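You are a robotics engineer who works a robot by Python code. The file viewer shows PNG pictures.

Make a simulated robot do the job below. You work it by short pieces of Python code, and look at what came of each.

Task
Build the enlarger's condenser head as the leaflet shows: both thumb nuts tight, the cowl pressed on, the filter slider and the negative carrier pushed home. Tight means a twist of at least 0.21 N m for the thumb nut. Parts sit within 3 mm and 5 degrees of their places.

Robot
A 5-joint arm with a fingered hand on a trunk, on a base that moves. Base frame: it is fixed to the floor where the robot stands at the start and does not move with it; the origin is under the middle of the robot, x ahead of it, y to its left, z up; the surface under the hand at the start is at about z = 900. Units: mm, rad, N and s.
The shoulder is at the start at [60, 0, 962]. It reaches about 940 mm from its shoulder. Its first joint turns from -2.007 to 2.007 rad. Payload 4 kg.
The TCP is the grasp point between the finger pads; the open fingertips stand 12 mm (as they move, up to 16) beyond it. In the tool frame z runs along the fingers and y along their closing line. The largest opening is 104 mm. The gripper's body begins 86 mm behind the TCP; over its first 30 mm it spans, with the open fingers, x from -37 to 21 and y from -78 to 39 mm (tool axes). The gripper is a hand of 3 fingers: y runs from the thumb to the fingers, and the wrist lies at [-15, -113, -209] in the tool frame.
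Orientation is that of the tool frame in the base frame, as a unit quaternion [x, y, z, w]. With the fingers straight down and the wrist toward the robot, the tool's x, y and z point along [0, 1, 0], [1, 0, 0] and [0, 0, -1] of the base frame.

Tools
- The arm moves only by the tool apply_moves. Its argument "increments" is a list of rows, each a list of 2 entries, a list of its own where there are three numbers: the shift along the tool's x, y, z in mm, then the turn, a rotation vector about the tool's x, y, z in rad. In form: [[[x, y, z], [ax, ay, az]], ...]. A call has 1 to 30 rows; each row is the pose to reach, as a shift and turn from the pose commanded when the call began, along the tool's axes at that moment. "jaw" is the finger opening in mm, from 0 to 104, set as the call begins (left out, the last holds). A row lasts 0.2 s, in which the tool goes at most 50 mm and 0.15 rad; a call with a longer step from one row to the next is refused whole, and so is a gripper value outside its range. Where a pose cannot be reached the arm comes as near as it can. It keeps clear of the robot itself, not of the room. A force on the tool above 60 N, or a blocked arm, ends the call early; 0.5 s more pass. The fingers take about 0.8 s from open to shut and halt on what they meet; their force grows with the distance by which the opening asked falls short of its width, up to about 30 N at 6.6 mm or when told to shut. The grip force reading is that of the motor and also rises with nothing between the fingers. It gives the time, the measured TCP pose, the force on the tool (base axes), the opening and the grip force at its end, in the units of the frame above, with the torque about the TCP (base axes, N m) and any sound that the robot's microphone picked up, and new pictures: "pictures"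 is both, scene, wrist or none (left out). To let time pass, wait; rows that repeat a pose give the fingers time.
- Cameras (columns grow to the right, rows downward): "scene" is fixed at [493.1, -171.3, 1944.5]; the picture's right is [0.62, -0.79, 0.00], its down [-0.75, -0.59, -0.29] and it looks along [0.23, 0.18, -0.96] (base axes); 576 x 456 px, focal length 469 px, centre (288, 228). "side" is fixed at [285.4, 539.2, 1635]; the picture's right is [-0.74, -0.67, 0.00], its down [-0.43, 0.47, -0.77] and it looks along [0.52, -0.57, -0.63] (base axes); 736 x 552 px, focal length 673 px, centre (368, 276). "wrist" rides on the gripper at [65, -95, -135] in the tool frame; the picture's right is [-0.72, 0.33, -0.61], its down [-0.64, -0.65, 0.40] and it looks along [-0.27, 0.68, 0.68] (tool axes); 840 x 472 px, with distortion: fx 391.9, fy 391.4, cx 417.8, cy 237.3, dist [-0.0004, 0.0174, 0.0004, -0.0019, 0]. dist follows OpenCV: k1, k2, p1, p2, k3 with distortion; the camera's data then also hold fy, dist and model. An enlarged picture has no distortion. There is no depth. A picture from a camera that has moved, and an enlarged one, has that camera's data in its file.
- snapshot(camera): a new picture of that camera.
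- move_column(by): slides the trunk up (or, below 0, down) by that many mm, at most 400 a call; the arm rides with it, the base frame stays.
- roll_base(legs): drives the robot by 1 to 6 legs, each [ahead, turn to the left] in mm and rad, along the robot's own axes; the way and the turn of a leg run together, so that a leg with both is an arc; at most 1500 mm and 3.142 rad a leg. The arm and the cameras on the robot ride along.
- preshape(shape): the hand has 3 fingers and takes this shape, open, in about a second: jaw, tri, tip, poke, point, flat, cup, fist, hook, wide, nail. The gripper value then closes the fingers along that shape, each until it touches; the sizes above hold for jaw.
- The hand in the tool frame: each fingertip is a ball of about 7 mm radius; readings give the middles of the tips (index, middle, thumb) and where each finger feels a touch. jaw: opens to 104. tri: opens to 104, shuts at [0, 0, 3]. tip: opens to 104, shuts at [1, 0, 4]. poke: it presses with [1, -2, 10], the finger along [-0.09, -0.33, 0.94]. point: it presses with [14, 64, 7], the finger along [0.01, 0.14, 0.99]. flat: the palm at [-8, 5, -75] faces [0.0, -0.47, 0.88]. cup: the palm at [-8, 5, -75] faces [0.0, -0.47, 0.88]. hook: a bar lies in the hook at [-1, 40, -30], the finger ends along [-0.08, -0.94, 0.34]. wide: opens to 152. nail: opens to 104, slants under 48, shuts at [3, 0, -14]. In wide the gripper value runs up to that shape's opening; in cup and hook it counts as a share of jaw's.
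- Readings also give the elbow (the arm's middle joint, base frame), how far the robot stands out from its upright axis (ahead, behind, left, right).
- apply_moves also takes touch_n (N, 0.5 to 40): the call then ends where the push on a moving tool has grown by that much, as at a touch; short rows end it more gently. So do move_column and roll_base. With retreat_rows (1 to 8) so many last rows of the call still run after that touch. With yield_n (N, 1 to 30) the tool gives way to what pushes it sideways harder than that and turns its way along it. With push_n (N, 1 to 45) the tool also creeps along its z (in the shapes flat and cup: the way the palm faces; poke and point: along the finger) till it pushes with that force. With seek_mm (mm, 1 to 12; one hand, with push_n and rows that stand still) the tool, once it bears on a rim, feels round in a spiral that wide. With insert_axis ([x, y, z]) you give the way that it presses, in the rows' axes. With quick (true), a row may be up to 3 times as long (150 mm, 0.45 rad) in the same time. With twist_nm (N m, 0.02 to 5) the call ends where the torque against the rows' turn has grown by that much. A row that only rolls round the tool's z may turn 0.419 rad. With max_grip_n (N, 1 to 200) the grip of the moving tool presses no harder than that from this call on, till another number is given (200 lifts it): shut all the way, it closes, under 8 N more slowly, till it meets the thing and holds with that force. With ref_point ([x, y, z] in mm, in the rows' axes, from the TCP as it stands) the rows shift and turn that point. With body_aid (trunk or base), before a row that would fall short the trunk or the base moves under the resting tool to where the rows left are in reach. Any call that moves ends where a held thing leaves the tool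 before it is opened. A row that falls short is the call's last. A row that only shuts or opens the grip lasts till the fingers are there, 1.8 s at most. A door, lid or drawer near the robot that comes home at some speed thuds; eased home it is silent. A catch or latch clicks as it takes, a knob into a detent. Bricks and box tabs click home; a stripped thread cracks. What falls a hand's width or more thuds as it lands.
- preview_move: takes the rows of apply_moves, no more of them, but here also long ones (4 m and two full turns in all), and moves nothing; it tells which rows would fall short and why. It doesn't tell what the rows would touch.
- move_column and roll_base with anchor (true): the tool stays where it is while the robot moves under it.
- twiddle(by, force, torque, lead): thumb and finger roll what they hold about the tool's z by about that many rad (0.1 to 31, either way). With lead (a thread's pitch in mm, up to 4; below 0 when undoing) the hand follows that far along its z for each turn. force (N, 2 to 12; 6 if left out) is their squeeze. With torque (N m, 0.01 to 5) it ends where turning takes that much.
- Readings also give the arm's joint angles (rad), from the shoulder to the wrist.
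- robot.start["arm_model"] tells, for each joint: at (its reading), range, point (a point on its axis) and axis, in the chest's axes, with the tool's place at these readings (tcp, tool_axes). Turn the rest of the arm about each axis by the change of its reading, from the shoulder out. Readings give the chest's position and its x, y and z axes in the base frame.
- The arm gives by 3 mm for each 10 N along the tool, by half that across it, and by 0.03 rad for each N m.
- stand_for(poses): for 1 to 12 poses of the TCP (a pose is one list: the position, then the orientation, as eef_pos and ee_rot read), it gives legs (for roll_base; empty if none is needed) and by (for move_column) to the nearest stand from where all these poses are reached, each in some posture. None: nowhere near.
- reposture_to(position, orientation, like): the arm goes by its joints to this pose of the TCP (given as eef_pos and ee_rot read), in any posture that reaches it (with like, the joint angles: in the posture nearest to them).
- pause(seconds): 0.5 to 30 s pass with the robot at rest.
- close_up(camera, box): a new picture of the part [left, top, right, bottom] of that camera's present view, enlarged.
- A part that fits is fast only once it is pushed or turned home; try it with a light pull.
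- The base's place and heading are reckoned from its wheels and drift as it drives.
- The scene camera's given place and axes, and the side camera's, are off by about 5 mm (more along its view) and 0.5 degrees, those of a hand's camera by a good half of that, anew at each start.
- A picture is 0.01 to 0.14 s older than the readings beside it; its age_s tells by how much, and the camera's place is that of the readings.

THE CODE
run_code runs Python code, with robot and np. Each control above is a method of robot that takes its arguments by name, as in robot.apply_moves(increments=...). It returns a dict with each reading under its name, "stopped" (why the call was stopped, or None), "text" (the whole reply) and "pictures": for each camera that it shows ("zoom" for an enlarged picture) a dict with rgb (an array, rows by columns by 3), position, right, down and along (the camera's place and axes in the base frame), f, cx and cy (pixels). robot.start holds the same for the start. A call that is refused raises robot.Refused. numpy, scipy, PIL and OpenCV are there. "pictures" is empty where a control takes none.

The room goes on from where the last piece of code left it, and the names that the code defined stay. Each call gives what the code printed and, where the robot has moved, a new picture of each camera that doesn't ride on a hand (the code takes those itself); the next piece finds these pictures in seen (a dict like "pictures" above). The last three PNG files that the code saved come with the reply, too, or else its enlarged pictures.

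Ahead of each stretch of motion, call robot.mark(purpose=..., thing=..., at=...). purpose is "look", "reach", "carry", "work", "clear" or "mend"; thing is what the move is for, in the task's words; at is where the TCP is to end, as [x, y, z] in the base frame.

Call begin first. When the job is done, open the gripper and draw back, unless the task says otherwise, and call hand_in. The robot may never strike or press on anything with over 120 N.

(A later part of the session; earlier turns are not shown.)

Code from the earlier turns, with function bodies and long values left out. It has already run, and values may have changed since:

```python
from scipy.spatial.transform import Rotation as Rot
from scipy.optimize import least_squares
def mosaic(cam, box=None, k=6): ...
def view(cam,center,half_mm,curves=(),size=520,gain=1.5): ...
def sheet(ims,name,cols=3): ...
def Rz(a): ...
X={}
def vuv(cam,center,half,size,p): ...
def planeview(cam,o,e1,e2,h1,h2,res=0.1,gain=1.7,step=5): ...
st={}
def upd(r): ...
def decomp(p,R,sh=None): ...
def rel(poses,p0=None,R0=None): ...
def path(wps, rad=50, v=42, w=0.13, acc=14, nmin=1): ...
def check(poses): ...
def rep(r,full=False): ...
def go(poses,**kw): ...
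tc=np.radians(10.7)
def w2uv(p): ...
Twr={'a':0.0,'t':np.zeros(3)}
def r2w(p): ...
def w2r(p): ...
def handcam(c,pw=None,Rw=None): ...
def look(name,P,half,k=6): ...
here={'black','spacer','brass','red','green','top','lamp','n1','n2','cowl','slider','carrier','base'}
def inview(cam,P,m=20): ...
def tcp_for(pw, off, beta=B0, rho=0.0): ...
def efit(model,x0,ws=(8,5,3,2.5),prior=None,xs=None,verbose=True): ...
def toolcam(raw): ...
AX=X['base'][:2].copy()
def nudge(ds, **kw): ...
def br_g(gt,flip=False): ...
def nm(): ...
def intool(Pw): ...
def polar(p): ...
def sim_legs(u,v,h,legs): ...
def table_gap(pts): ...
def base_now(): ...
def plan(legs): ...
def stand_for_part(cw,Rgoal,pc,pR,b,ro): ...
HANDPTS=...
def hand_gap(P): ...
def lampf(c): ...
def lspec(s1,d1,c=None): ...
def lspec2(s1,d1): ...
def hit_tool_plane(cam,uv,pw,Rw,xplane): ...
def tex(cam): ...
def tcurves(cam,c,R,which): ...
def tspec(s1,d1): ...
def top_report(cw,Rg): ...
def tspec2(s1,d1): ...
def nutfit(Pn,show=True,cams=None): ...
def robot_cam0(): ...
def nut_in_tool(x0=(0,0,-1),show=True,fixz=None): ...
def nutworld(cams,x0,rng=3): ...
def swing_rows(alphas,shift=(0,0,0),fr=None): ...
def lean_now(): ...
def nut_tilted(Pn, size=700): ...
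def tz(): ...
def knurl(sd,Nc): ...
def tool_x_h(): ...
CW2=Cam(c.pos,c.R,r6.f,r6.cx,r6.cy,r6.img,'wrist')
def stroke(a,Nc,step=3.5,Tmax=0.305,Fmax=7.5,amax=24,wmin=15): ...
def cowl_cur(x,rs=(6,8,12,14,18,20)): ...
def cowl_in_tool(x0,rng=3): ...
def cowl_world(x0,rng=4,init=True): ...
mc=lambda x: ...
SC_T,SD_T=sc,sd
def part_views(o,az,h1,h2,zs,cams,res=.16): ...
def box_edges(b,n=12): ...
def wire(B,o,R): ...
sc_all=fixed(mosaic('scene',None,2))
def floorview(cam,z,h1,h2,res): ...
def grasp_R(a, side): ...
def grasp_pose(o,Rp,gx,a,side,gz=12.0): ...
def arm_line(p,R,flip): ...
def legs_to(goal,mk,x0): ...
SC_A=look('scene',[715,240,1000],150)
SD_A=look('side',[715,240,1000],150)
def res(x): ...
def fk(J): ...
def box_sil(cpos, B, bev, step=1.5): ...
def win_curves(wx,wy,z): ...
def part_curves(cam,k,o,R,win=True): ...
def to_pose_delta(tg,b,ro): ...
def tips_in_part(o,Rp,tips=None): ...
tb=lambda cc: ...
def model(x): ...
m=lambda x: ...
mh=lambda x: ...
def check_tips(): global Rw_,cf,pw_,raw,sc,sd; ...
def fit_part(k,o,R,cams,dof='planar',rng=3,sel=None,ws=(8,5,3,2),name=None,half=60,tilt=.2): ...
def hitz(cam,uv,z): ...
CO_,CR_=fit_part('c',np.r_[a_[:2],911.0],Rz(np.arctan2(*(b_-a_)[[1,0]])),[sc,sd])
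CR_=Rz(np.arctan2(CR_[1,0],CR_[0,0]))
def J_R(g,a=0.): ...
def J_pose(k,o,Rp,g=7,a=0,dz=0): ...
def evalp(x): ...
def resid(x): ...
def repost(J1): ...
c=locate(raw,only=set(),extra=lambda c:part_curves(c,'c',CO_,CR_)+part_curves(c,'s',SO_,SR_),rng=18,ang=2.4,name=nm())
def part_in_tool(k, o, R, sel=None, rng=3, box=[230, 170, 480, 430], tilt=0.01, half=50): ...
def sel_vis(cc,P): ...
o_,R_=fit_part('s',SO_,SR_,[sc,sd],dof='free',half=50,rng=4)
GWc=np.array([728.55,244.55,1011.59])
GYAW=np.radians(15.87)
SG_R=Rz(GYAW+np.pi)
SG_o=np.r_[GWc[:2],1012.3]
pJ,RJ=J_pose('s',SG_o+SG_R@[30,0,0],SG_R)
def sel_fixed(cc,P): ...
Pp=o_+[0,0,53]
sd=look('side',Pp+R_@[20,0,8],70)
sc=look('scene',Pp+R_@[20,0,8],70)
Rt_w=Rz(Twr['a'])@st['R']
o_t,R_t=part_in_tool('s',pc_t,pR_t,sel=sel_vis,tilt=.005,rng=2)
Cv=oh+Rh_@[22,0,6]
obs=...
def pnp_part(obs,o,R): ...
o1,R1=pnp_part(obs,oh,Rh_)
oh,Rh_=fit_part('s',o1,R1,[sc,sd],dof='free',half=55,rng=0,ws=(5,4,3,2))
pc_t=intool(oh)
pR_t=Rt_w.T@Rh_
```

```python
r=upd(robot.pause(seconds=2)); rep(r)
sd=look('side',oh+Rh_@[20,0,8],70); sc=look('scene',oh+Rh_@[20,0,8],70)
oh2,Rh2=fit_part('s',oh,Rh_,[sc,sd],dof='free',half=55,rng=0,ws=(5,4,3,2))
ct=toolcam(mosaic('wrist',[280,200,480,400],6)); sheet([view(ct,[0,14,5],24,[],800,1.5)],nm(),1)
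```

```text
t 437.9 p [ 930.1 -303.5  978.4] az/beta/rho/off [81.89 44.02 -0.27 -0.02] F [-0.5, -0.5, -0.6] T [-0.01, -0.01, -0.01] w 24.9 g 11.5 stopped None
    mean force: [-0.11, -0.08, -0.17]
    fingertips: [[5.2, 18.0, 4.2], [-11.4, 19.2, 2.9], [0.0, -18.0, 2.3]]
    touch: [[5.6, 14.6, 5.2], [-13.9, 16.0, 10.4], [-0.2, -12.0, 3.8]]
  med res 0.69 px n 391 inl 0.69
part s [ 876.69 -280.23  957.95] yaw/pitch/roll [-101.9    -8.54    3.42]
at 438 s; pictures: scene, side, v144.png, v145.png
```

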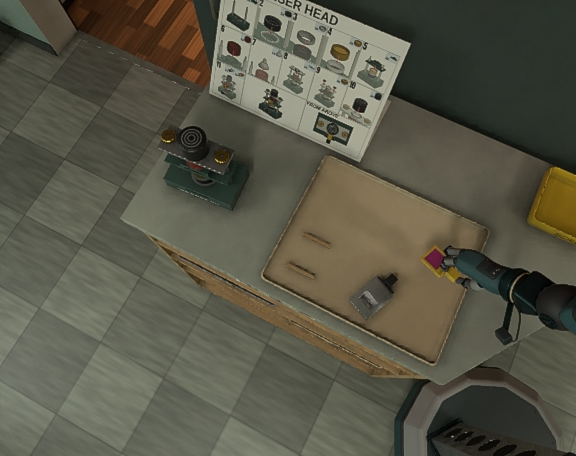

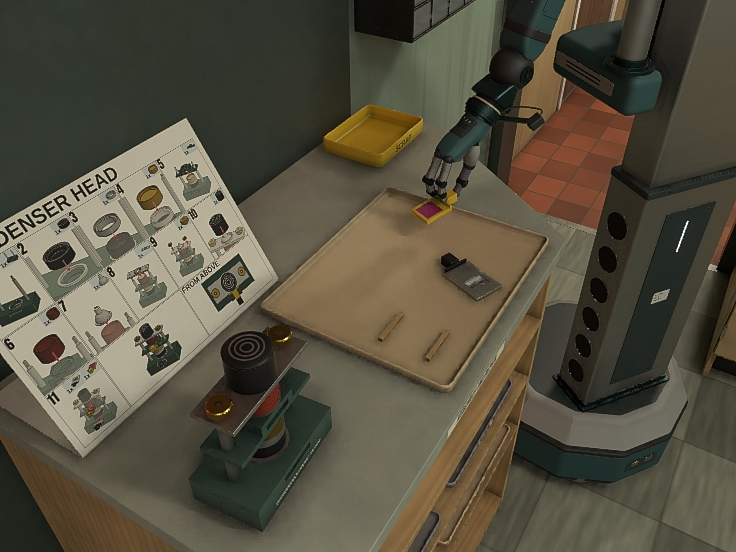

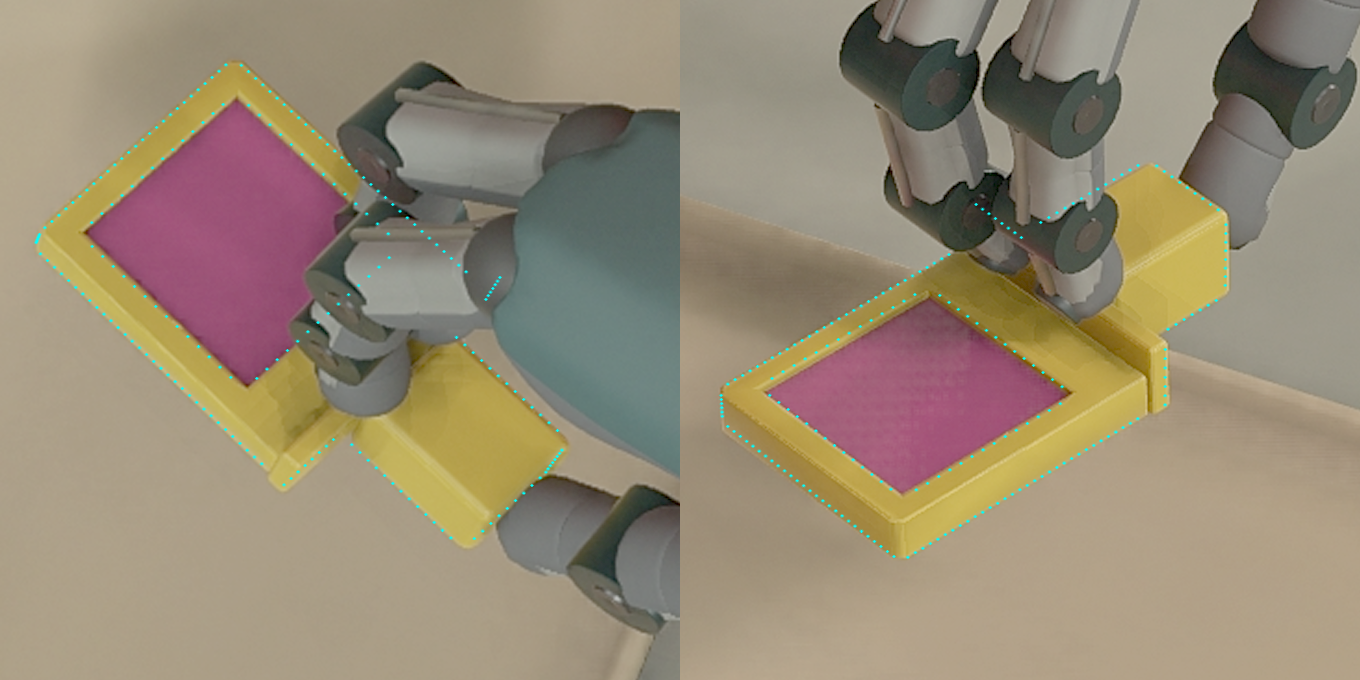

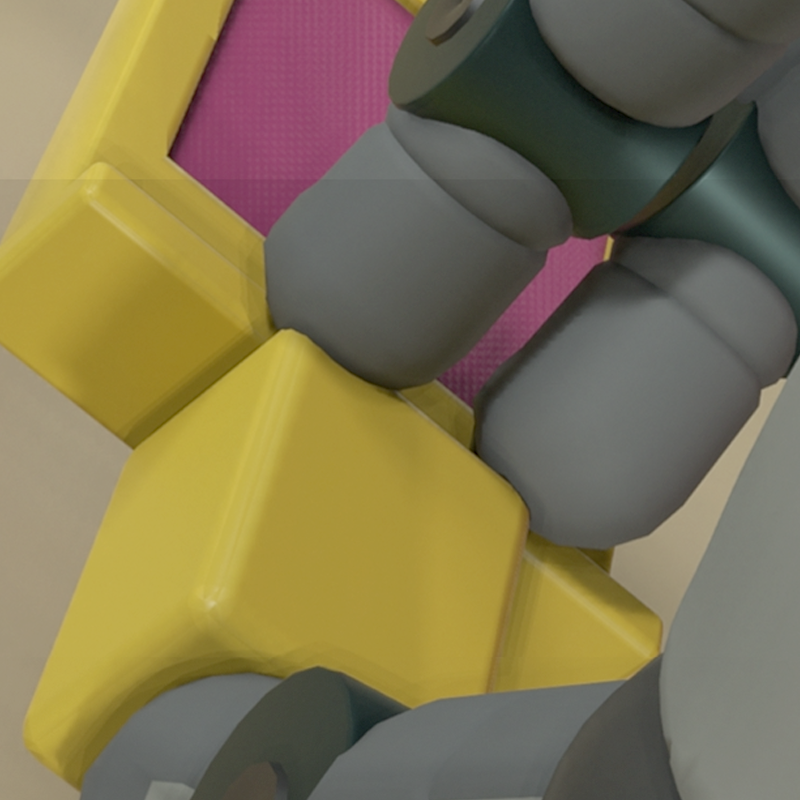

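```python
DIM={'s':dict(x0=-22.5,x1=29.3,w=22.5,t=8.0,x2=32.3,wf=24,hf=15,x3=58.3,wh=10,hh=18,wx=17.9,wy=17.9,dep=1.5,bp=1.0,bh=1.8),
     'c':dict(x0=-30,x1=50.3,w=28.5,t=7.0,x2=53.3,wf=24,hf=15,x3=79.3,wh=10,hh=18,wx=12.1,wy=17.93,dep=1.2,bp=0.6,bh=1.8)}
def boxes(d): return [(d['x0'],d['x1'],d['w'],0,d['t']),(d['x1'],d['x2'],d['wf'],0,d['hf']),(d['x2'],d['x3'],d['wh'],0,d['hh'])]
def win2(cp,d):
    o=[]; s=np.linspace(-.85,.85,16)
    for sg in (1,-1):
        z=d['t']-(d['dep'] if (cp[0]-sg*d['wx'])*sg<0 else 0); o.append(np.stack([0*s+sg*d['wx'],s*d['wy'],0*s+z],1))
        z=d['t']-(d['dep'] if (cp[1]-sg*d['wy'])*sg<0 else 0); o.append(np.stack([s*d['wx'],0*s+sg*d['wy'],0*s+z],1))
    return o
def sil_spec(cp,d,step=1.5):
    # outline edges as (box,k,si,sj,fractions), so that they can be rebuilt for other sizes
    B=boxes(d); out=[]
    for ib,b in enumerate(B):
        lo=np.array([b[0],-b[2],b[3]],float); hi=np.array([b[1],b[2],b[4]],float); rv=(d['bp'],.8,d['bh'])[ib]
        for k in range(3):
            i,j=[q for q in range(3) if q!=k]
            for si in (0,1):
                for sj in (0,1):
                    di=(cp[i]-(lo,hi)[si][i])*(2*si-1); dj=(cp[j]-(lo,hi)[sj][j])*(2*sj-1); Ln=hi[k]-lo[k]
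                    if (di>0)==(dj>0) or Ln-2*rv-1.5<3: continue
                    n=np.array([abs(dj),abs(di)]); n/=np.linalg.norm(n); f=np.linspace(rv+.75,Ln-rv-.75,max(6,int((Ln-2*rv)/step)))/Ln
                    P=sil_pts(d,(ib,k,si,sj,n,f)); vis=np.ones(len(f),bool)
                    for jb,b2 in enumerate(B):
                        if jb==ib: continue
                        l2=np.array([b2[0],-b2[2],b2[3]])-.4; h2=np.array([b2[1],b2[2],b2[4]])+.4
                        dd=cp-P; t1=(l2-P)/dd; t2=(h2-P)/dd; vis&=~(np.minimum(t1,t2).max(1)<np.maximum(t1,t2).min(1))
                    idx=np.where(vis)[0]
                    for run in np.split(idx,np.where(np.diff(idx)>1)[0]+1):
                        if len(run)>=5: out.append((ib,k,si,sj,n,f[run]))
    return out
def sil_pts(d,sp):
    ib,k,si,sj,n,f=sp; b=boxes(d)[ib]; lo=np.array([b[0],-b[2],b[3]],float); hi=np.array([b[1],b[2],b[4]],float); rv=(d['bp'],.8,d['bh'])[ib]
    i,j=[q for q in range(3) if q!=k]; P=np.zeros((len(f),3)); P[:,k]=lo[k]+f*(hi[k]-lo[k])
    P[:,i]=(lo,hi)[si][i]-(2*si-1)*rv*(1-n[0]); P[:,j]=(lo,hi)[sj][j]-(2*sj-1)*rv*(1-n[1]); return P
def calib_part(k,views,keys):
    # views: (cam,o,yaw,own) ; own = index of the free pose used for that view
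    d0=DIM[k]; npz=max(v[3] for v in views)+1; cps=[Rz(y).T@(cc.pos-o) for cc,o,y,_ in views]; sp=[sil_spec(cp,d0) for cp in cps]
    keep=[]
    def build(x):
        d=dict(d0); d.update({q:d0[q]+x[i] for i,q in enumerate(keys)}); out=[]
        for (cc,o,y,ip),cp,s in zip(views,cps,sp):
            q=x[len(keys)+4*ip:len(keys)+4*ip+4]; R=Rz(y+q[3]/50)
            out+=[(cc,P@R.T+o+q[:3]) for P in [sil_pts(d,e) for e in s]+win2(cp,d)]
        return d,out
    x0=np.zeros(len(keys)+4*npz); ok=[inview(cc,P).all() for cc,P in build(x0)[1]]
    m=lambda x:[e for e,k_ in zip(build(x)[1],ok) if k_]
    x=efit(m,x0,ws=(7,5,4,3),prior=lambda x:x*1.0); d,_=build(x); print({q:round(float(v),2) for q,v in d.items()},x[len(keys):].round(2))
    sheet([view(cc,o+Rz(y)@[(d['x0']+d['x3'])/2,0,8],(d['x3']-d['x0'])*.6,[P for c_,P in m(x) if c_ is cc],680,1.7) for cc,o,y,_ in views],nm(),2); return d
s0=np.r_[X['swin'][:2],911.3]; ys=X['swin'][3]
keys=['x0','x1','w','t','x2','wf','hf','x3','wh','hh','wx','wy','dep']
ds=calib_part('s',[(SC_T,s0,ys,0),(SD_T,s0,ys,0),(CW2,s0,ys,1),(c,s0,ys,2)],keys)
```

```text
med res 0.27 px n 886 inl 0.94
{'x0': -22.88, 'x1': 29.31, 'w': 22.91, 't': 8.83, 'x2': 32.97, 'wf': 24.0, 'hf': 14.58, 'x3': 59.06, 'wh': 9.86, 'hh': 18.0, 'wx': 18.03, 'wy': 18.13, 'dep': 1.75, 'bp': 1.0, 'bh': 1.8} [ 0.3  -0.11 -0.08  0.07  0.36 -0.21 -0.3   0.17  0.92  1.7  -2.81 -0.  ]
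at 438 s; pictures: v146.png
```

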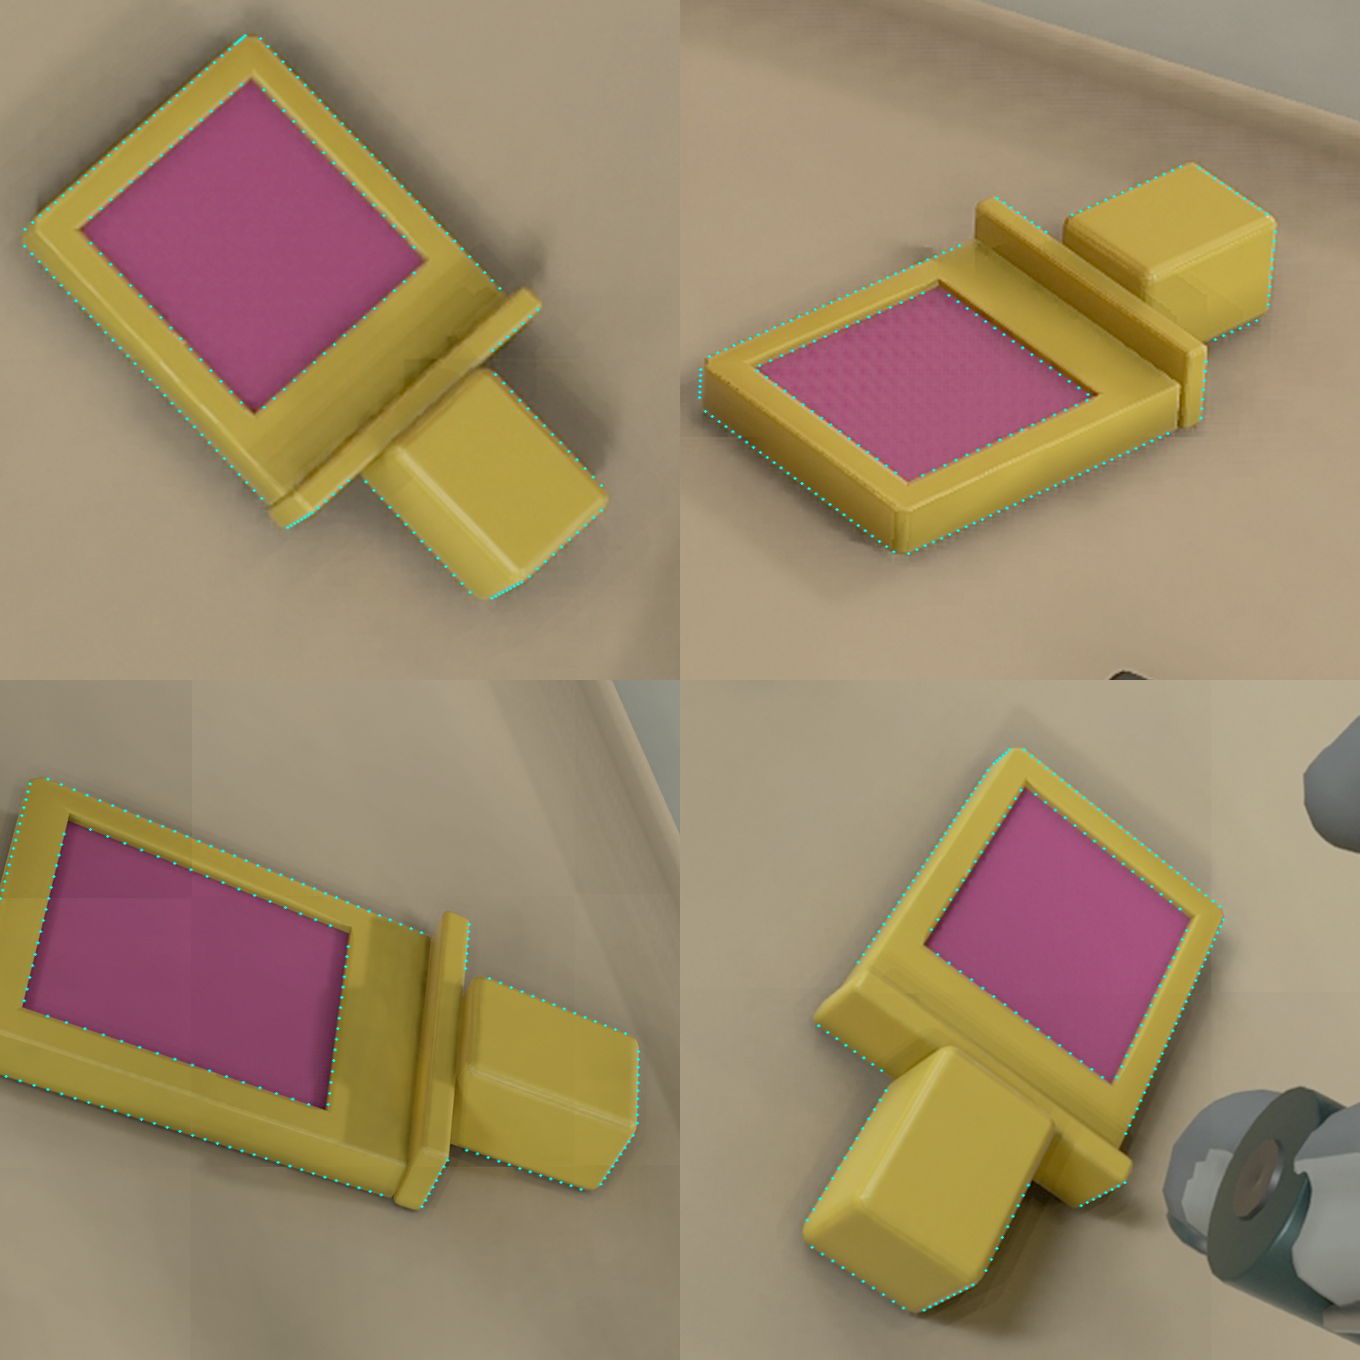

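```python
DIM['s']=ds
c0_=np.r_[X['cwin'][:2],911.0]; yc=X['cwin'][3]; yc2=np.arctan2(CR_[1,0],CR_[0,0])
scC=look('scene',CO_+CR_@[22,0,6],80); sdC=look('side',CO_+CR_@[22,0,6],80)
dc=calib_part('c',[(SC_T,c0_,yc,0),(SD_T,c0_,yc,0),(scC,CO_,yc2,1),(sdC,CO_,yc2,1),(c,CO_+[.9,1.7,-2],yc2,2),(CW2,c0_,yc,3)],keys); DIM['c']=dc
def part_curves(cam,k,o,R,win=True):
    d=DIM[k]; cp=R.T@(cam.pos-o); C=[sil_pts(d,e) for e in sil_spec(cp,d)]+(win2(cp,d) if win else [])
    return [P@R.T+o for P in C]
for R0_ in (Rh_,Rh2):
    oh3,Rh3=fit_part('s',oh,R0_,[sc,sd],dof='free',half=55,rng=1.5,ws=(6,4,3,2),name='tmp.png')
oh,Rh_=oh3,Rh3
```

```text
med res 0.39 px n 1540 inl 0.82
{'x0': -30.6, 'x1': 50.41, 'w': 28.68, 't': 7.97, 'x2': 53.95, 'wf': 23.92, 'hf': 14.79, 'x3': 79.89, 'wh': 9.97, 'hh': 18.08, 'wx': 12.13, 'wy': 18.05, 'dep': 0.55, 'bp': 0.6, 'bh': 1.8} [ 0.04 -0.12 -0.48 -0.14 -0.4   0.16 -0.35 -0.13 -0.55  0.03 -0.26  0.06  0.26 -0.03 -1.24 -0.11]
  med res 0.25 px n 424 inl 0.92
part s [ 876.7  -280.56  957.29] yaw/pitch/roll [-102.03   -8.55    1.02]
  med res 0.25 px n 424 inl 0.92
part s [ 876.7  -280.56  957.29] yaw/pitch/roll [-102.03   -8.55    1.02]
at 438 s; pictures: tmp.png
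```

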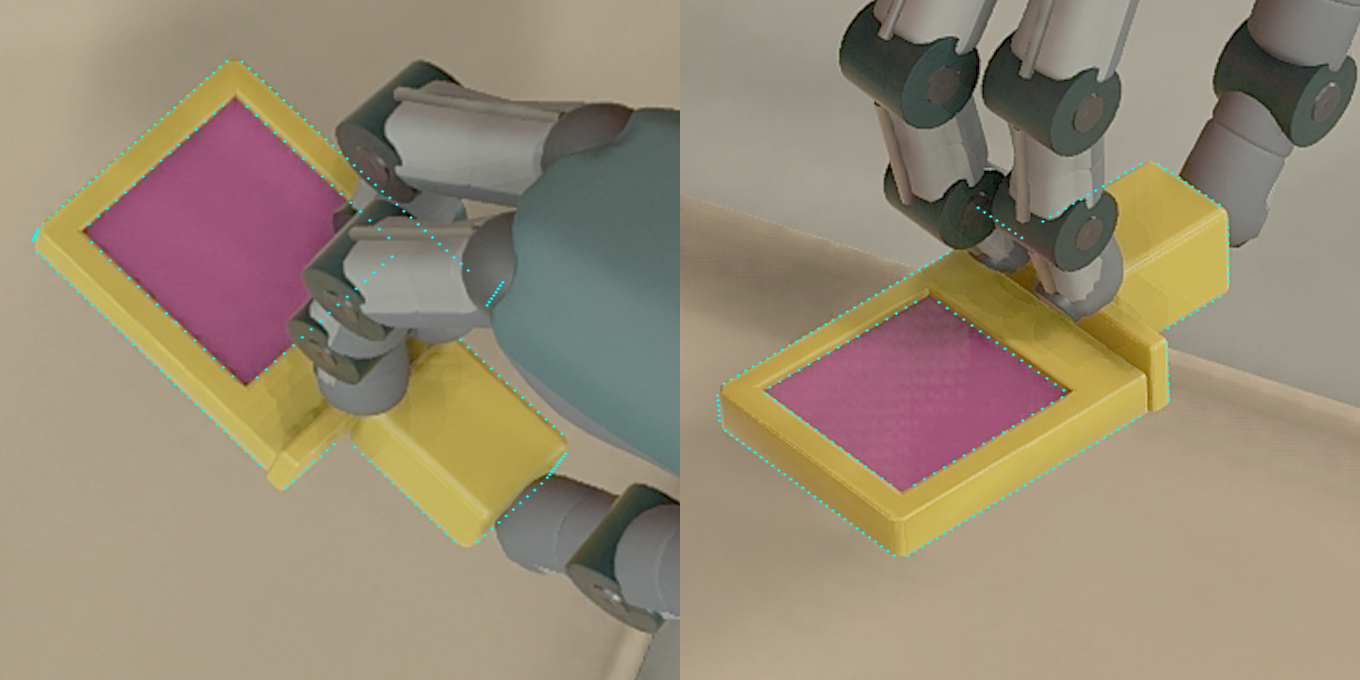

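```python
BY=X['base'][3]; BR=Rz(BY); GR=Rz(GYAW); AXb=np.r_[AX,0]
ims=[]
for cc in (SC_A,SD_A):
    ims.append(planeview(cc,np.r_[GWc[:2],1000]+GR@[-28.95,0,0],-GR[:,1],[0,0,1],(-35,35),(0,32),.1,2.0,step=5))
for cc in (SC_A,SD_A):
    ims.append(planeview(cc,np.r_[AX,920]+BR@[-49.85,0,0],-BR[:,1],[0,0,1],(-35,35),(0,32),.1,2.0,step=5))
sheet(ims,nm(),2)
```

```text
at 438 s; pictures: v148.png
```

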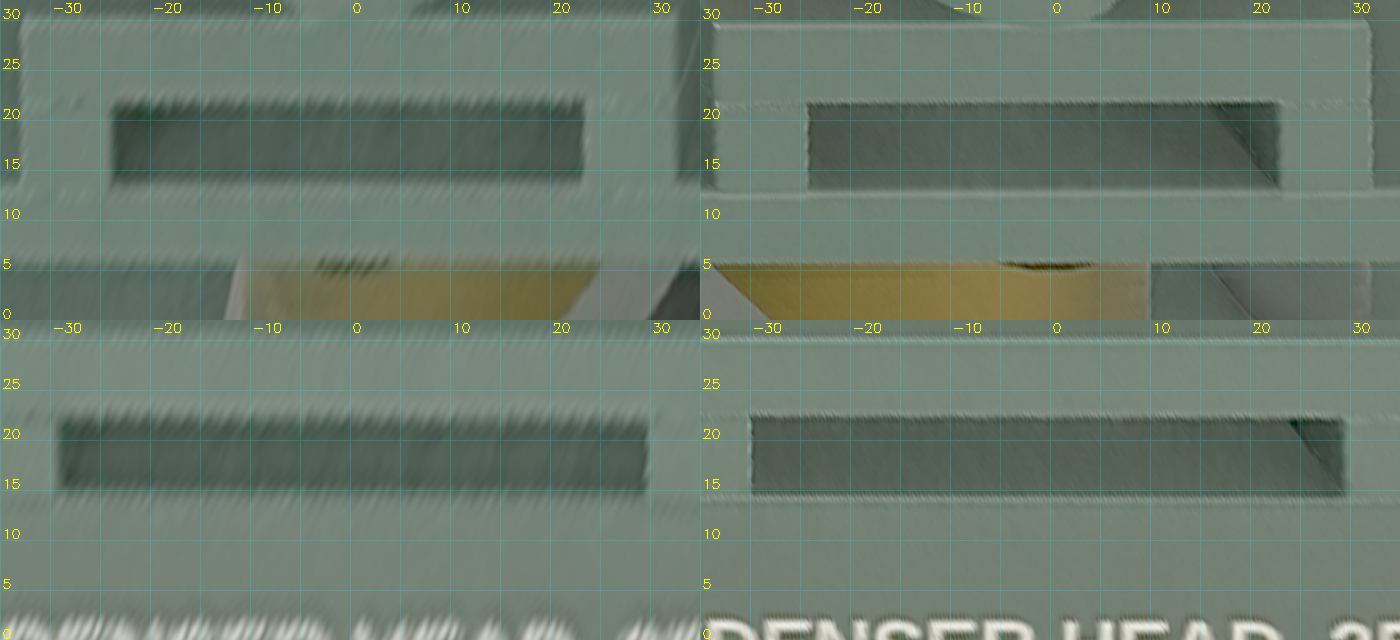

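```python
def slot_curves(cen,R,w,h):
    s=np.linspace(-.9,.9,24); t=np.linspace(-.7,.7,8); Y=R[:,1]; Z=np.array([0,0,1.])
    return [cen+np.outer(s*w/2,Y)+h/2*Z,cen+np.outer(s*w/2,Y)-h/2*Z,cen+np.outer(t*h/2,Z)+w/2*Y,cen+np.outer(t*h/2,Z)-w/2*Y]
def fit_slot(cen,R,w,h,cams):
    m=lambda x:[(cc,P) for cc in cams for P in slot_curves(cen+R@x[:3],R,w+x[3],h+x[4])]
    x=efit(m,np.zeros(5),ws=(4,3,2),prior=lambda x:x*.5); print('shift (in,left,up)',x[:3],'w,h',w+x[3],h+x[4]); return cen+R@x[:3]
SLG=fit_slot(np.r_[GWc[:2],1017.05]+GR@[-28.95,.3,0],GR,47.3,8.9,[SC_A,SD_A]); SLB=fit_slot(np.r_[AX,938.3]+BR@[-49.85,.3,0],BR,59.3,7.9,[SC_A,SD_A]); print(SLG,SLB)
Rt_w=Rz(Twr['a'])@st['R']; pc_t=intool(oh); pR_t=Rt_w.T@Rh_
b,ro=br_g(pR_t@[0,0,-1.]); print(np.degrees([b,ro]))
def part_goal(k,slot,R,gap):
    d=DIM[k]; Rg_=R@Rz(np.pi); return slot+Rg_@[gap-d['x0'],0,-d['t']/2],Rg_
og,Rg_=part_goal('s',SLG,GR,0)
p_,R__,w_,az=stand_for_part(og,Rg_,pc_t,pR_t,b,ro); print(w2uv(p_),w2uv(w_),np.degrees(az-tc))
wu=w2uv(w_)[:2]; dirn=np.array([np.cos(az-tc),np.sin(az-tc)]); shG=wu-dirn*(wu[0]-140)/dirn[0]; print('shoulder',shG)
# carrier pick for later
pC,RC=J_pose('c',CO_,CR_,7,0); wC,azC=arm_line(pC,RC,True); print('carrier',w2uv(pC),w2uv(wC),np.degrees(azC-tc))
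for a_ in (-5.6,5.6):
    pC,RC=J_pose('c',CO_,CR_,7,a_); wC,azC=arm_line(pC,RC,True); dC=np.array([np.cos(azC-tc),np.sin(azC-tc)]); print(a_,np.degrees(azC-tc),[(w2uv(wC)[:2]-t*dC).round(0) for t in (630,660)],np.degrees(decomp(pC,RC,np.r_[wC[:2]-640*np.array([np.cos(azC),np.sin(azC)]),1250])))
```

```text
med res 0.11 px n 128 inl 1.00
shift (in,left,up) [0.16 0.14 0.1 ] w,h 47.22271381266923 8.586418960422842
  med res 0.09 px n 128 inl 1.00
shift (in,left,up) [ 0.12 -0.23 -0.21] w,h 59.31466236356916 7.8273522586911035
[ 700.74  237.1  1017.15] [680.64 231.54 938.09]
[52.58  1.  ]
[ 663.12   98.35 1029.14] [ 500.49   65.75 1199.91] 5.930023797337628
shoulder [140.   28.3]
carrier [ 732.02 -375.17  928.45] [ 865.31 -412.6  1122.12] -21.904668073588724
-5.6 -28.310117111702507 [array([ 303., -133.]), array([ 277., -119.])] [-17.61 -44.31 172.03   0.  ]
5.6 -15.499219035475038 [array([ 266., -225.]), array([ 237., -217.])] [  -4.8   -44.31 -172.03   -0.  ]
at 438 s; pictures: none, as the robot has not moved
```

```python
hG=np.radians(-68); cenG=shG-60*np.array([np.cos(hG),np.sin(hG)])
def resid(x):
    L_=[[x[0],0],[x[1],x[2]],[x[3],x[4]]]; pts=sim_legs(*base_now(),L_); e=pts[-1]; sh=e[:2]+60*np.array([np.cos(e[2]),np.sin(e[2])])
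    return np.r_[sh-shG,np.degrees(e[2]-hG)*3,max(0,table_gap(pts[:1])-3-table_gap(pts[::2])),max(0,45-table_gap(pts[30::2]))*2,x[0]*.01,x[2]*3]
s=least_squares(resid,[-200,-380,-.87,-700,.31],diff_step=.01,x_scale=[50,50,.1,50,.1]); x=s.x
L=[[round(float(x[0]),1),0],[round(float(x[1]),1),round(float(x[2]),4)],[round(float(x[3]),1),round(float(x[4]),4)]]; print(L,s.fun.round(1)); pts=plan(L)
azA=st['h']+(az-tc-hG); a0,r0=polar(st['p']); _,b0,ro0,_=decomp(st['p'],st['R'])
endp=np.r_[st['sh'][:2]+472*np.array([np.cos(azA+.03),np.sin(azA+.03)]),w2r(p_)[2]]
P=path([np.r_[st['p']+(endp-st['p'])*[.5,.5,.35],(b0+b)/2,ro],np.r_[endp,b,ro]],rad=100,v=34,acc=9); check(P)
print(robot.preview_move(increments=rel(P))['text'])
nose=np.array([[*(q[:2]+60*np.array([np.cos(q[2]),np.sin(q[2])])+540*np.array([np.cos(q[2]+az-tc-hG),np.sin(q[2]+az-tc-hG)]))] for q in pts[::10]]); print(nose.round(0).tolist())
```

```text
[[-233.1, 0], [-308.2, -1.0], [-661.8, 0.4512]] [-0.2 -0.8  0.9  0.  31.1 -2.3 -3. ]
end [117.06  82.98] -67.7 shoulder [139.83  27.47] gap 29
rows 12 ok jmin [-1.79  0.48  2.03 -0.68 -0.  ] jmax [-1.29  0.71  2.43 -0.37  0.02] dmax 430
every row is in reach
fingertips at the last pose, as now bent (base frame): [[1148.0, -467.0, 1026.0], [1162.0, -477.0, 1027.0], [1131.0, -498.0, 1018.0]]
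[[1008.0, -672.0], [961.0, -637.0], [914.0, -603.0], [867.0, -569.0], [826.0, -545.0], [827.0, -619.0], [809.0, -691.0], [773.0, -756.0], [733.0, -783.0], [755.0, -559.0], [752.0, -334.0], [723.0, -111.0]]
at 438 s; pictures: scene, side
```

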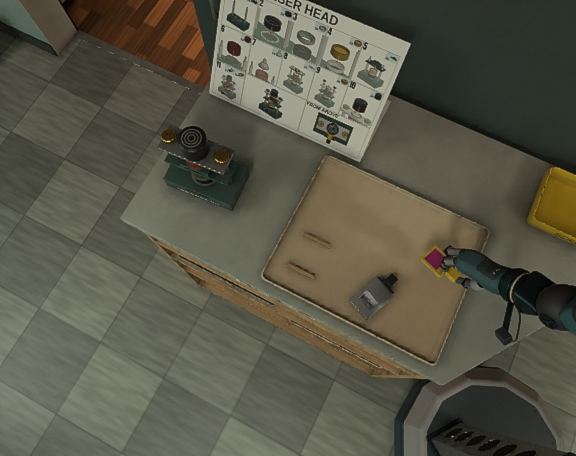

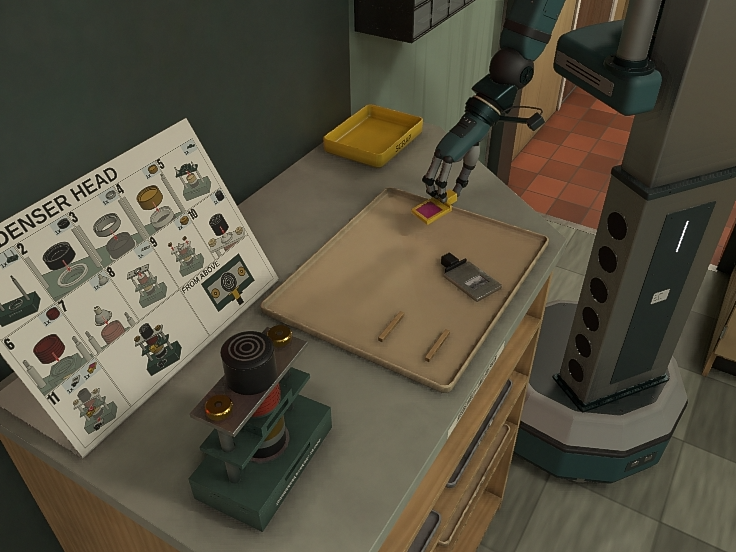

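```python
go(P); assert st['gripper_width']>22
L1_=[L[0],L[1],[round(L[2][0]*.8,1),round(L[2][1]*.8,4)]]; plan(L1_)
r=upd(robot.roll_base(legs=L1_)); rep(r); print(base_now(),np.degrees(base_now()[2]))
def held_now(k,rng=4,half=60,show=True,R0=None):
    global sc,sd
    o=r2w(st['p']+st['R']@pc_t); R=Rz(Twr['a'])@st['R']@pR_t if R0 is None else R0
    sc=look('scene',o+R@[15,0,6],half+25); sd=look('side',o+R@[15,0,6],half+25); return o,R
o1,R1=held_now('s'); print(w2uv(o1))
sheet([view(cc,o1+R1@[15,0,6],80,part_curves(cc,'s',o1,R1),680,1.7) for cc in (sc,sd)],nm(),2)
```

```text
t 440.7 p [1142.  -486.  1024.3] az/beta/rho/off [51.87 52.19  1.41  0.16] F [0.2, -0.4, -0.6] T [-0.02, -0.01, -0.03] w 19.7 g 12.2 stopped None
    fingertips: [[5.9, 15.9, 3.8], [-11.4, 17.6, 3.6], [-1.5, -13.7, 1.2]]
    touch: [[8.6, 16.2, 11.1], [-10.2, 16.0, 11.1], [-1.0, -10.2, 5.6]]
    joints allow a turn about the tool's z of: [0.0, 0.0]
Traceback (most recent call last):
  File "code162", line 1, in <module>
    go(P); assert st['gripper_width']>22
                  ^^^^^^^^^^^^^^^^^^^^^^
AssertionError
at 441 s; pictures: scene, side
```

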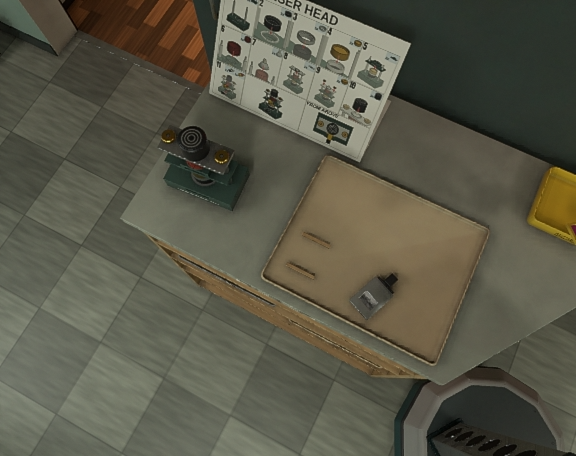

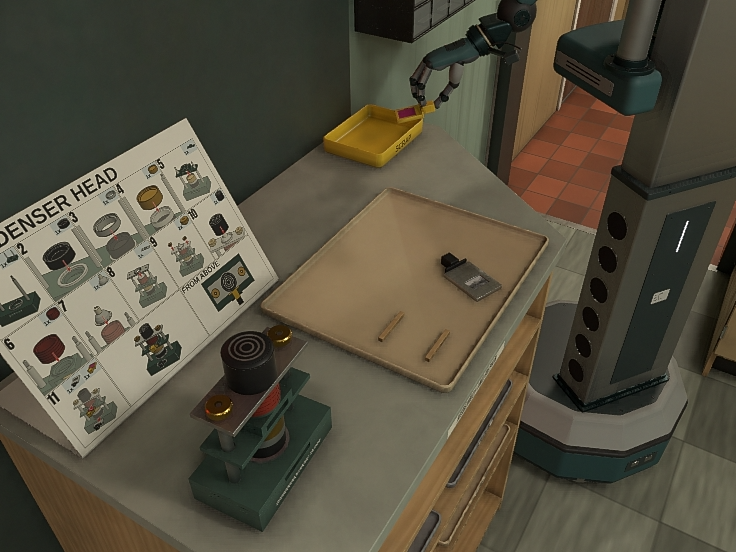

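```python
o1=r2w(st['p']+st['R']@pc_t); R1=Rz(Twr['a'])@st['R']@pR_t; print(w2uv(o1))
sd=look('side',o1+R1@[25,0,10],70); ct=toolcam(mosaic('wrist',[230,170,480,430],6))
sheet([view(sd,o1+R1@[25,0,10],50,[],700,1.7),view(ct,[0,12,10],45,[],700,1.5)],nm(),2)
```

```text
[ 988.06 -681.75 1009.58]
at 441 s; pictures: v149.png
```

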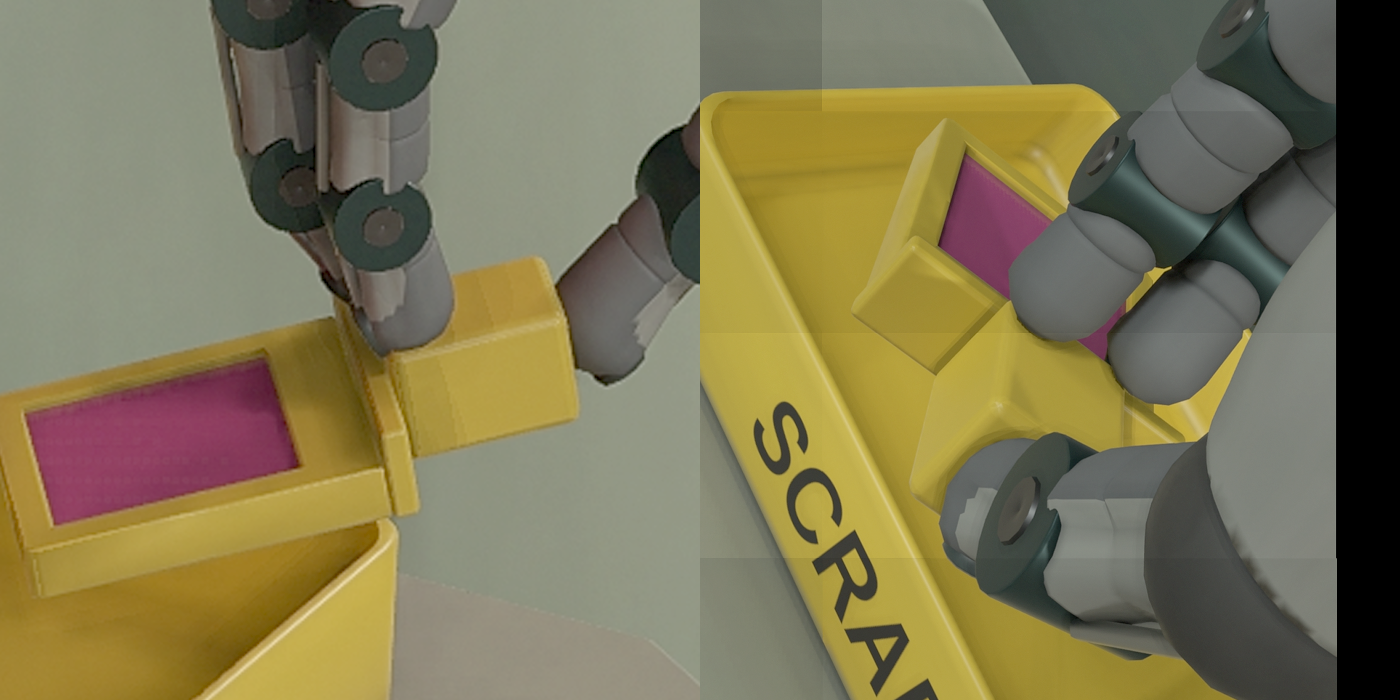

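```python
d=DIM['s']; Cv=o1+R1@[25,0,10]; t=d['t']
obs=[(sd,vuv(sd,Cv,50,700,p),q) for p,q in [((25,412),(-18,18,t-1.7)),((52,524),(-18,-18,t)),((298,467),(18,-18,t)),((266,358),(18,18,t-1.7)),((540,258),(58.5,9.4,17.5)),((560,318),(58.5,-9.4,17.5)),((577,414),(58.5,-9.4,.5)),((40,596),(-22.4,-22.4,.4))]]
cw_=handcam(ct); pv=lambda p:vuv(ct,[0,12,10],45,700,p)
obs+=[(cw_,pv(p),q) for p,q in [((247,120),(-22.4,-22.4,t-.3)),((153,310),(32.5,-23.6,.4)),((298,403),(58.5,-9.4,17.5))]]
o2,R2=pnp_part(obs,o1,R1); print(w2uv(o2),Rot.from_matrix(R2).as_euler('ZYX',degrees=True))
Rt_w=Rz(Twr['a'])@st['R']; pc_t=intool(o2); pR_t=Rt_w.T@R2; b,ro=br_g(pR_t@[0,0,-1.]); print(pc_t,np.degrees([b,ro]))
print('bin corners',[w2uv(hitz(sc_all,np.array(p)*2.,z)).round(0) for p,z in (((528,217),945),((576,240),945),((552,168),945))])
corn=np.array([[x_,y_,0] for x_ in (d['x0'],d['x3']) for y_ in (-23,23)])
# down to the tray: same bearing as at the pick, 25 mm farther in
goal=np.r_[X['swin'][:2],911.3]-Rz(X['swin'][3])@[14,0,0]+Rz(tc)@[6,0,0]
tg=tcp_for(goal+[0,0,7],pc_t,b,ro); _,b0,ro0,_=decomp(st['p'],st['R'])
P=path([np.r_[st['p']+(tg-st['p'])*[.45,.45,.72],(b0+b)/2,ro],np.r_[tg+[0,0,18],b,ro],np.r_[tg,b,ro]],rad=40,v=22,acc=4); check(P)
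print(robot.preview_move(increments=rel(P))['text'])
print(np.array([np.r_[w2uv(r2w(p+R@pc_t))[:2],min(r2w(p+R@(pc_t+pR_t@q))[2] for q in corn),min(r2w(p+R@h)[2] for h in HANDPTS[7:])] for p,R in P]).round(0))
```

```text
pnp rms 3.11
[ 988.39 -682.93  998.04] [-133.58  -11.94    3.  ]
[-3.49 37.15 39.31] [64.24  4.47]
bin corners [array([1002., -588.,  945.]), array([ 999., -700.,  945.]), array([1142., -599.,  945.])]
rows 19 ok jmin [-1.8   0.49  2.08 -1.01  0.03] jmax [-1.29  0.95  2.44 -0.69  0.08] dmax 417
every row is in reach
fingertips at the last pose, as now bent (base frame): [[930.0, -280.0, 938.0], [947.0, -281.0, 938.0], [931.0, -308.0, 926.0]]
[[ 986. -680.  991. 1100.]
 [ 982. -674.  988. 1095.]
 [ 977. -664.  983. 1089.]
 [ 969. -651.  977. 1081.]
 [ 958. -636.  969. 1070.]
 [ 947. -618.  961. 1059.]
 [ 936. -601.  953. 1047.]
 [ 925. -584.  945. 1037.]
 [ 913. -565.  940. 1028.]
 [ 900. -547.  937. 1022.]
 [ 887. -528.  936. 1019.]
 [ 875. -509.  936. 1016.]
 [ 862. -490.  936. 1014.]
 [ 849. -471.  936. 1011.]
 [ 837. -454.  936. 1008.]
 [ 828. -441.  933. 1004.]
 [ 822. -432.  928.  998.]
 [ 820. -428.  922.  991.]
 [ 819. -428.  918.  987.]]
at 441 s; pictures: scene, side
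```

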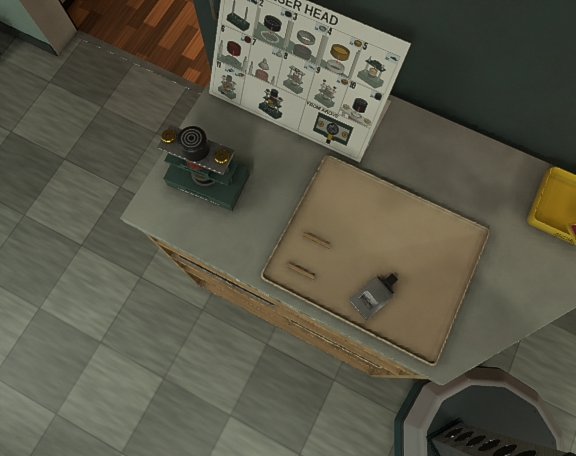

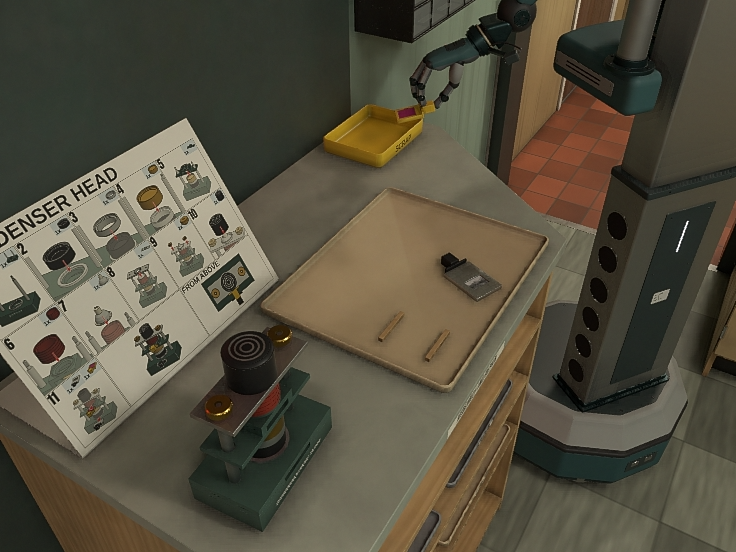

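```python
robot.mark(purpose='mend',thing='filter slider',at=(tg-[0,0,7]).round(1).tolist())
go(P)
o1,R1=r2w(st['p']+st['R']@pc_t),Rz(Twr['a'])@st['R']@pR_t
sc=look('scene',o1+R1@[15,0,6],85); sd=look('side',o1+R1@[15,0,6],85)
o2,R2=fit_part('s',o1,R1,[sc,sd],dof='free',half=55,rng=6,ws=(12,8,5,3,2))
```

```text
t 444.8 p [ 932.8 -297.4  933.7] az/beta/rho/off [81.43 64.04  4.08  0.02] F [0.7, -0.2, -0.3] T [-0.03, -0.03, 0.02] w 19.3 g 11.9 stopped None
    fingertips: [[5.6, 16.0, 2.5], [-10.4, 17.1, 3.1], [0.3, -15.1, 2.3]]
    touch: [[7.6, 15.9, 10.6], [-8.9, 14.6, 10.7], [0.8, -10.9, 4.9]]
    joints allow a turn about the tool's z of: [0.0, 0.0]
  med res 0.18 px n 434 inl 0.94
part s [ 884.88 -267.26  920.05] yaw/pitch/roll [-105.91    0.51   -0.91]
at 445 s; pictures: scene, side, v150.png
```

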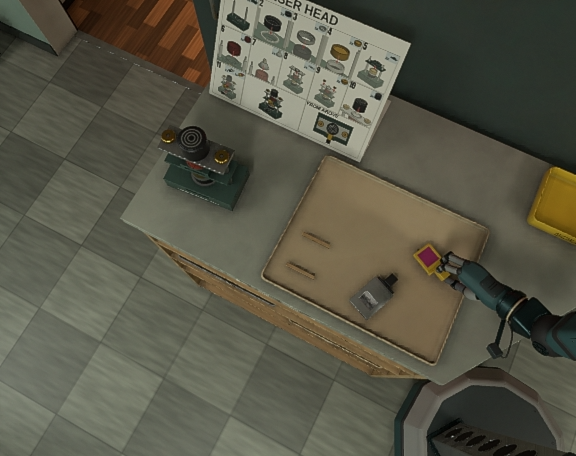

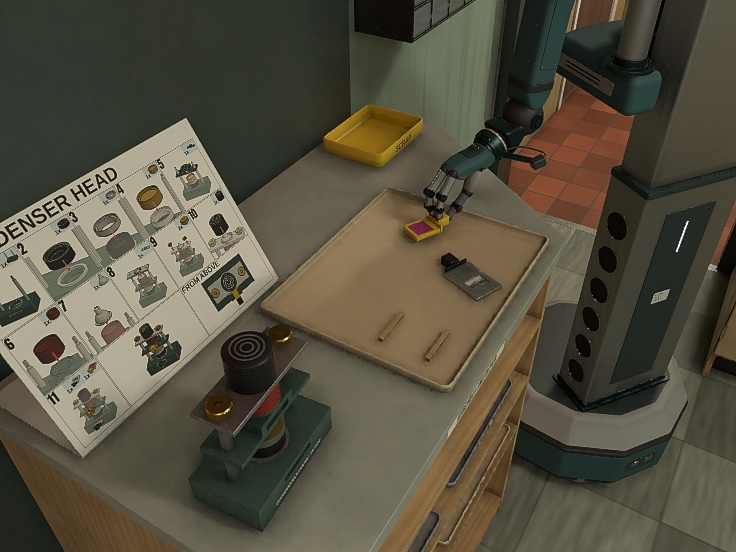

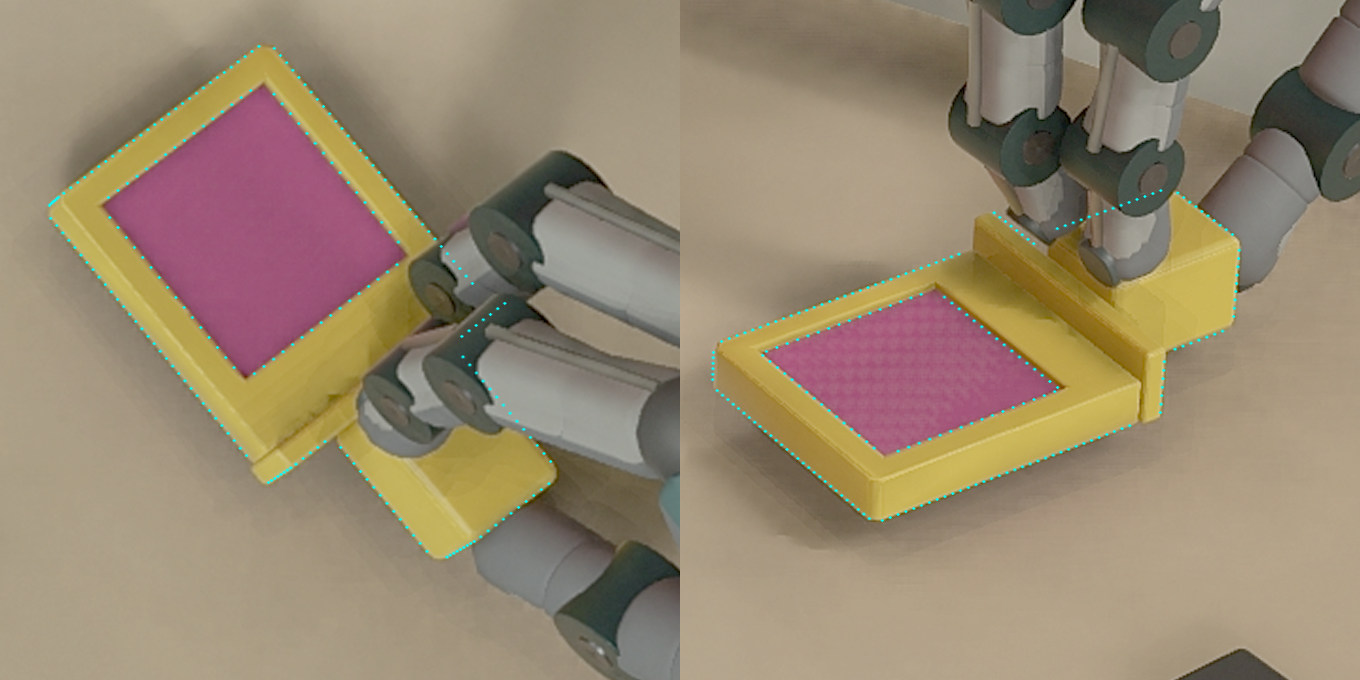

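```python
Twr['t']=Twr['t']+o2-o1
e=R2[:,1]*14
nudge([np.r_[e[:2]*.4,-1,0,-.025],np.r_[e[:2]*.8,-2.5,0,-.05],np.r_[e[:2],-4.5,0,-.06],np.r_[e[:2],-6.5,0,-.06],np.r_[e[:2],-8,0,-.06],np.r_[e[:2],-9.5,0,-.06],np.r_[e[:2],-11,0,-.06]],touch_n=1.5)
o1=r2w(st['p']+st['R']@pc_t); sc=look('scene',o1+R2@[15,0,6],85); sd=look('side',o1+R2@[15,0,6],85)
o3,R3=fit_part('s',o1,Rz(Twr['a'])@st['R']@pR_t,[sc,sd],dof='free',half=55,rng=4,ws=(12,8,5,3,2))
```

```text
t 446.6 p [ 946.5 -300.1  927.1] az/beta/rho/off [80.23 64.46  0.77 -0.  ] F [0.3, 0.0, 0.5] T [-0.03, 0.0, 0.02] w 19.3 g 11.7 stopped stopped in row 6: the force on the tool changed by as much as was asked; the commanded pose now lies on the row's line, as far along as the tool got
    fingertips: [[5.6, 16.0, 2.5], [-10.4, 17.1, 3.1], [0.3, -15.1, 2.3]]
    touch: [[8.0, 14.9, 12.0], [-9.8, 15.0, 11.2], [0.0, -10.0, 5.5]]
    joints allow a turn about the tool's z of: [0.0, 0.0]
    stopped in row 6: the force on the tool changed by as much as was asked; the commanded pose now lies on the row's line, as far along as the tool got
  med res 0.23 px n 434 inl 0.94
part s [ 898.76 -271.02  912.71] yaw/pitch/roll [-105.37    0.82    1.57]
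at 447 s; pictures: scene, side, v151.png
```

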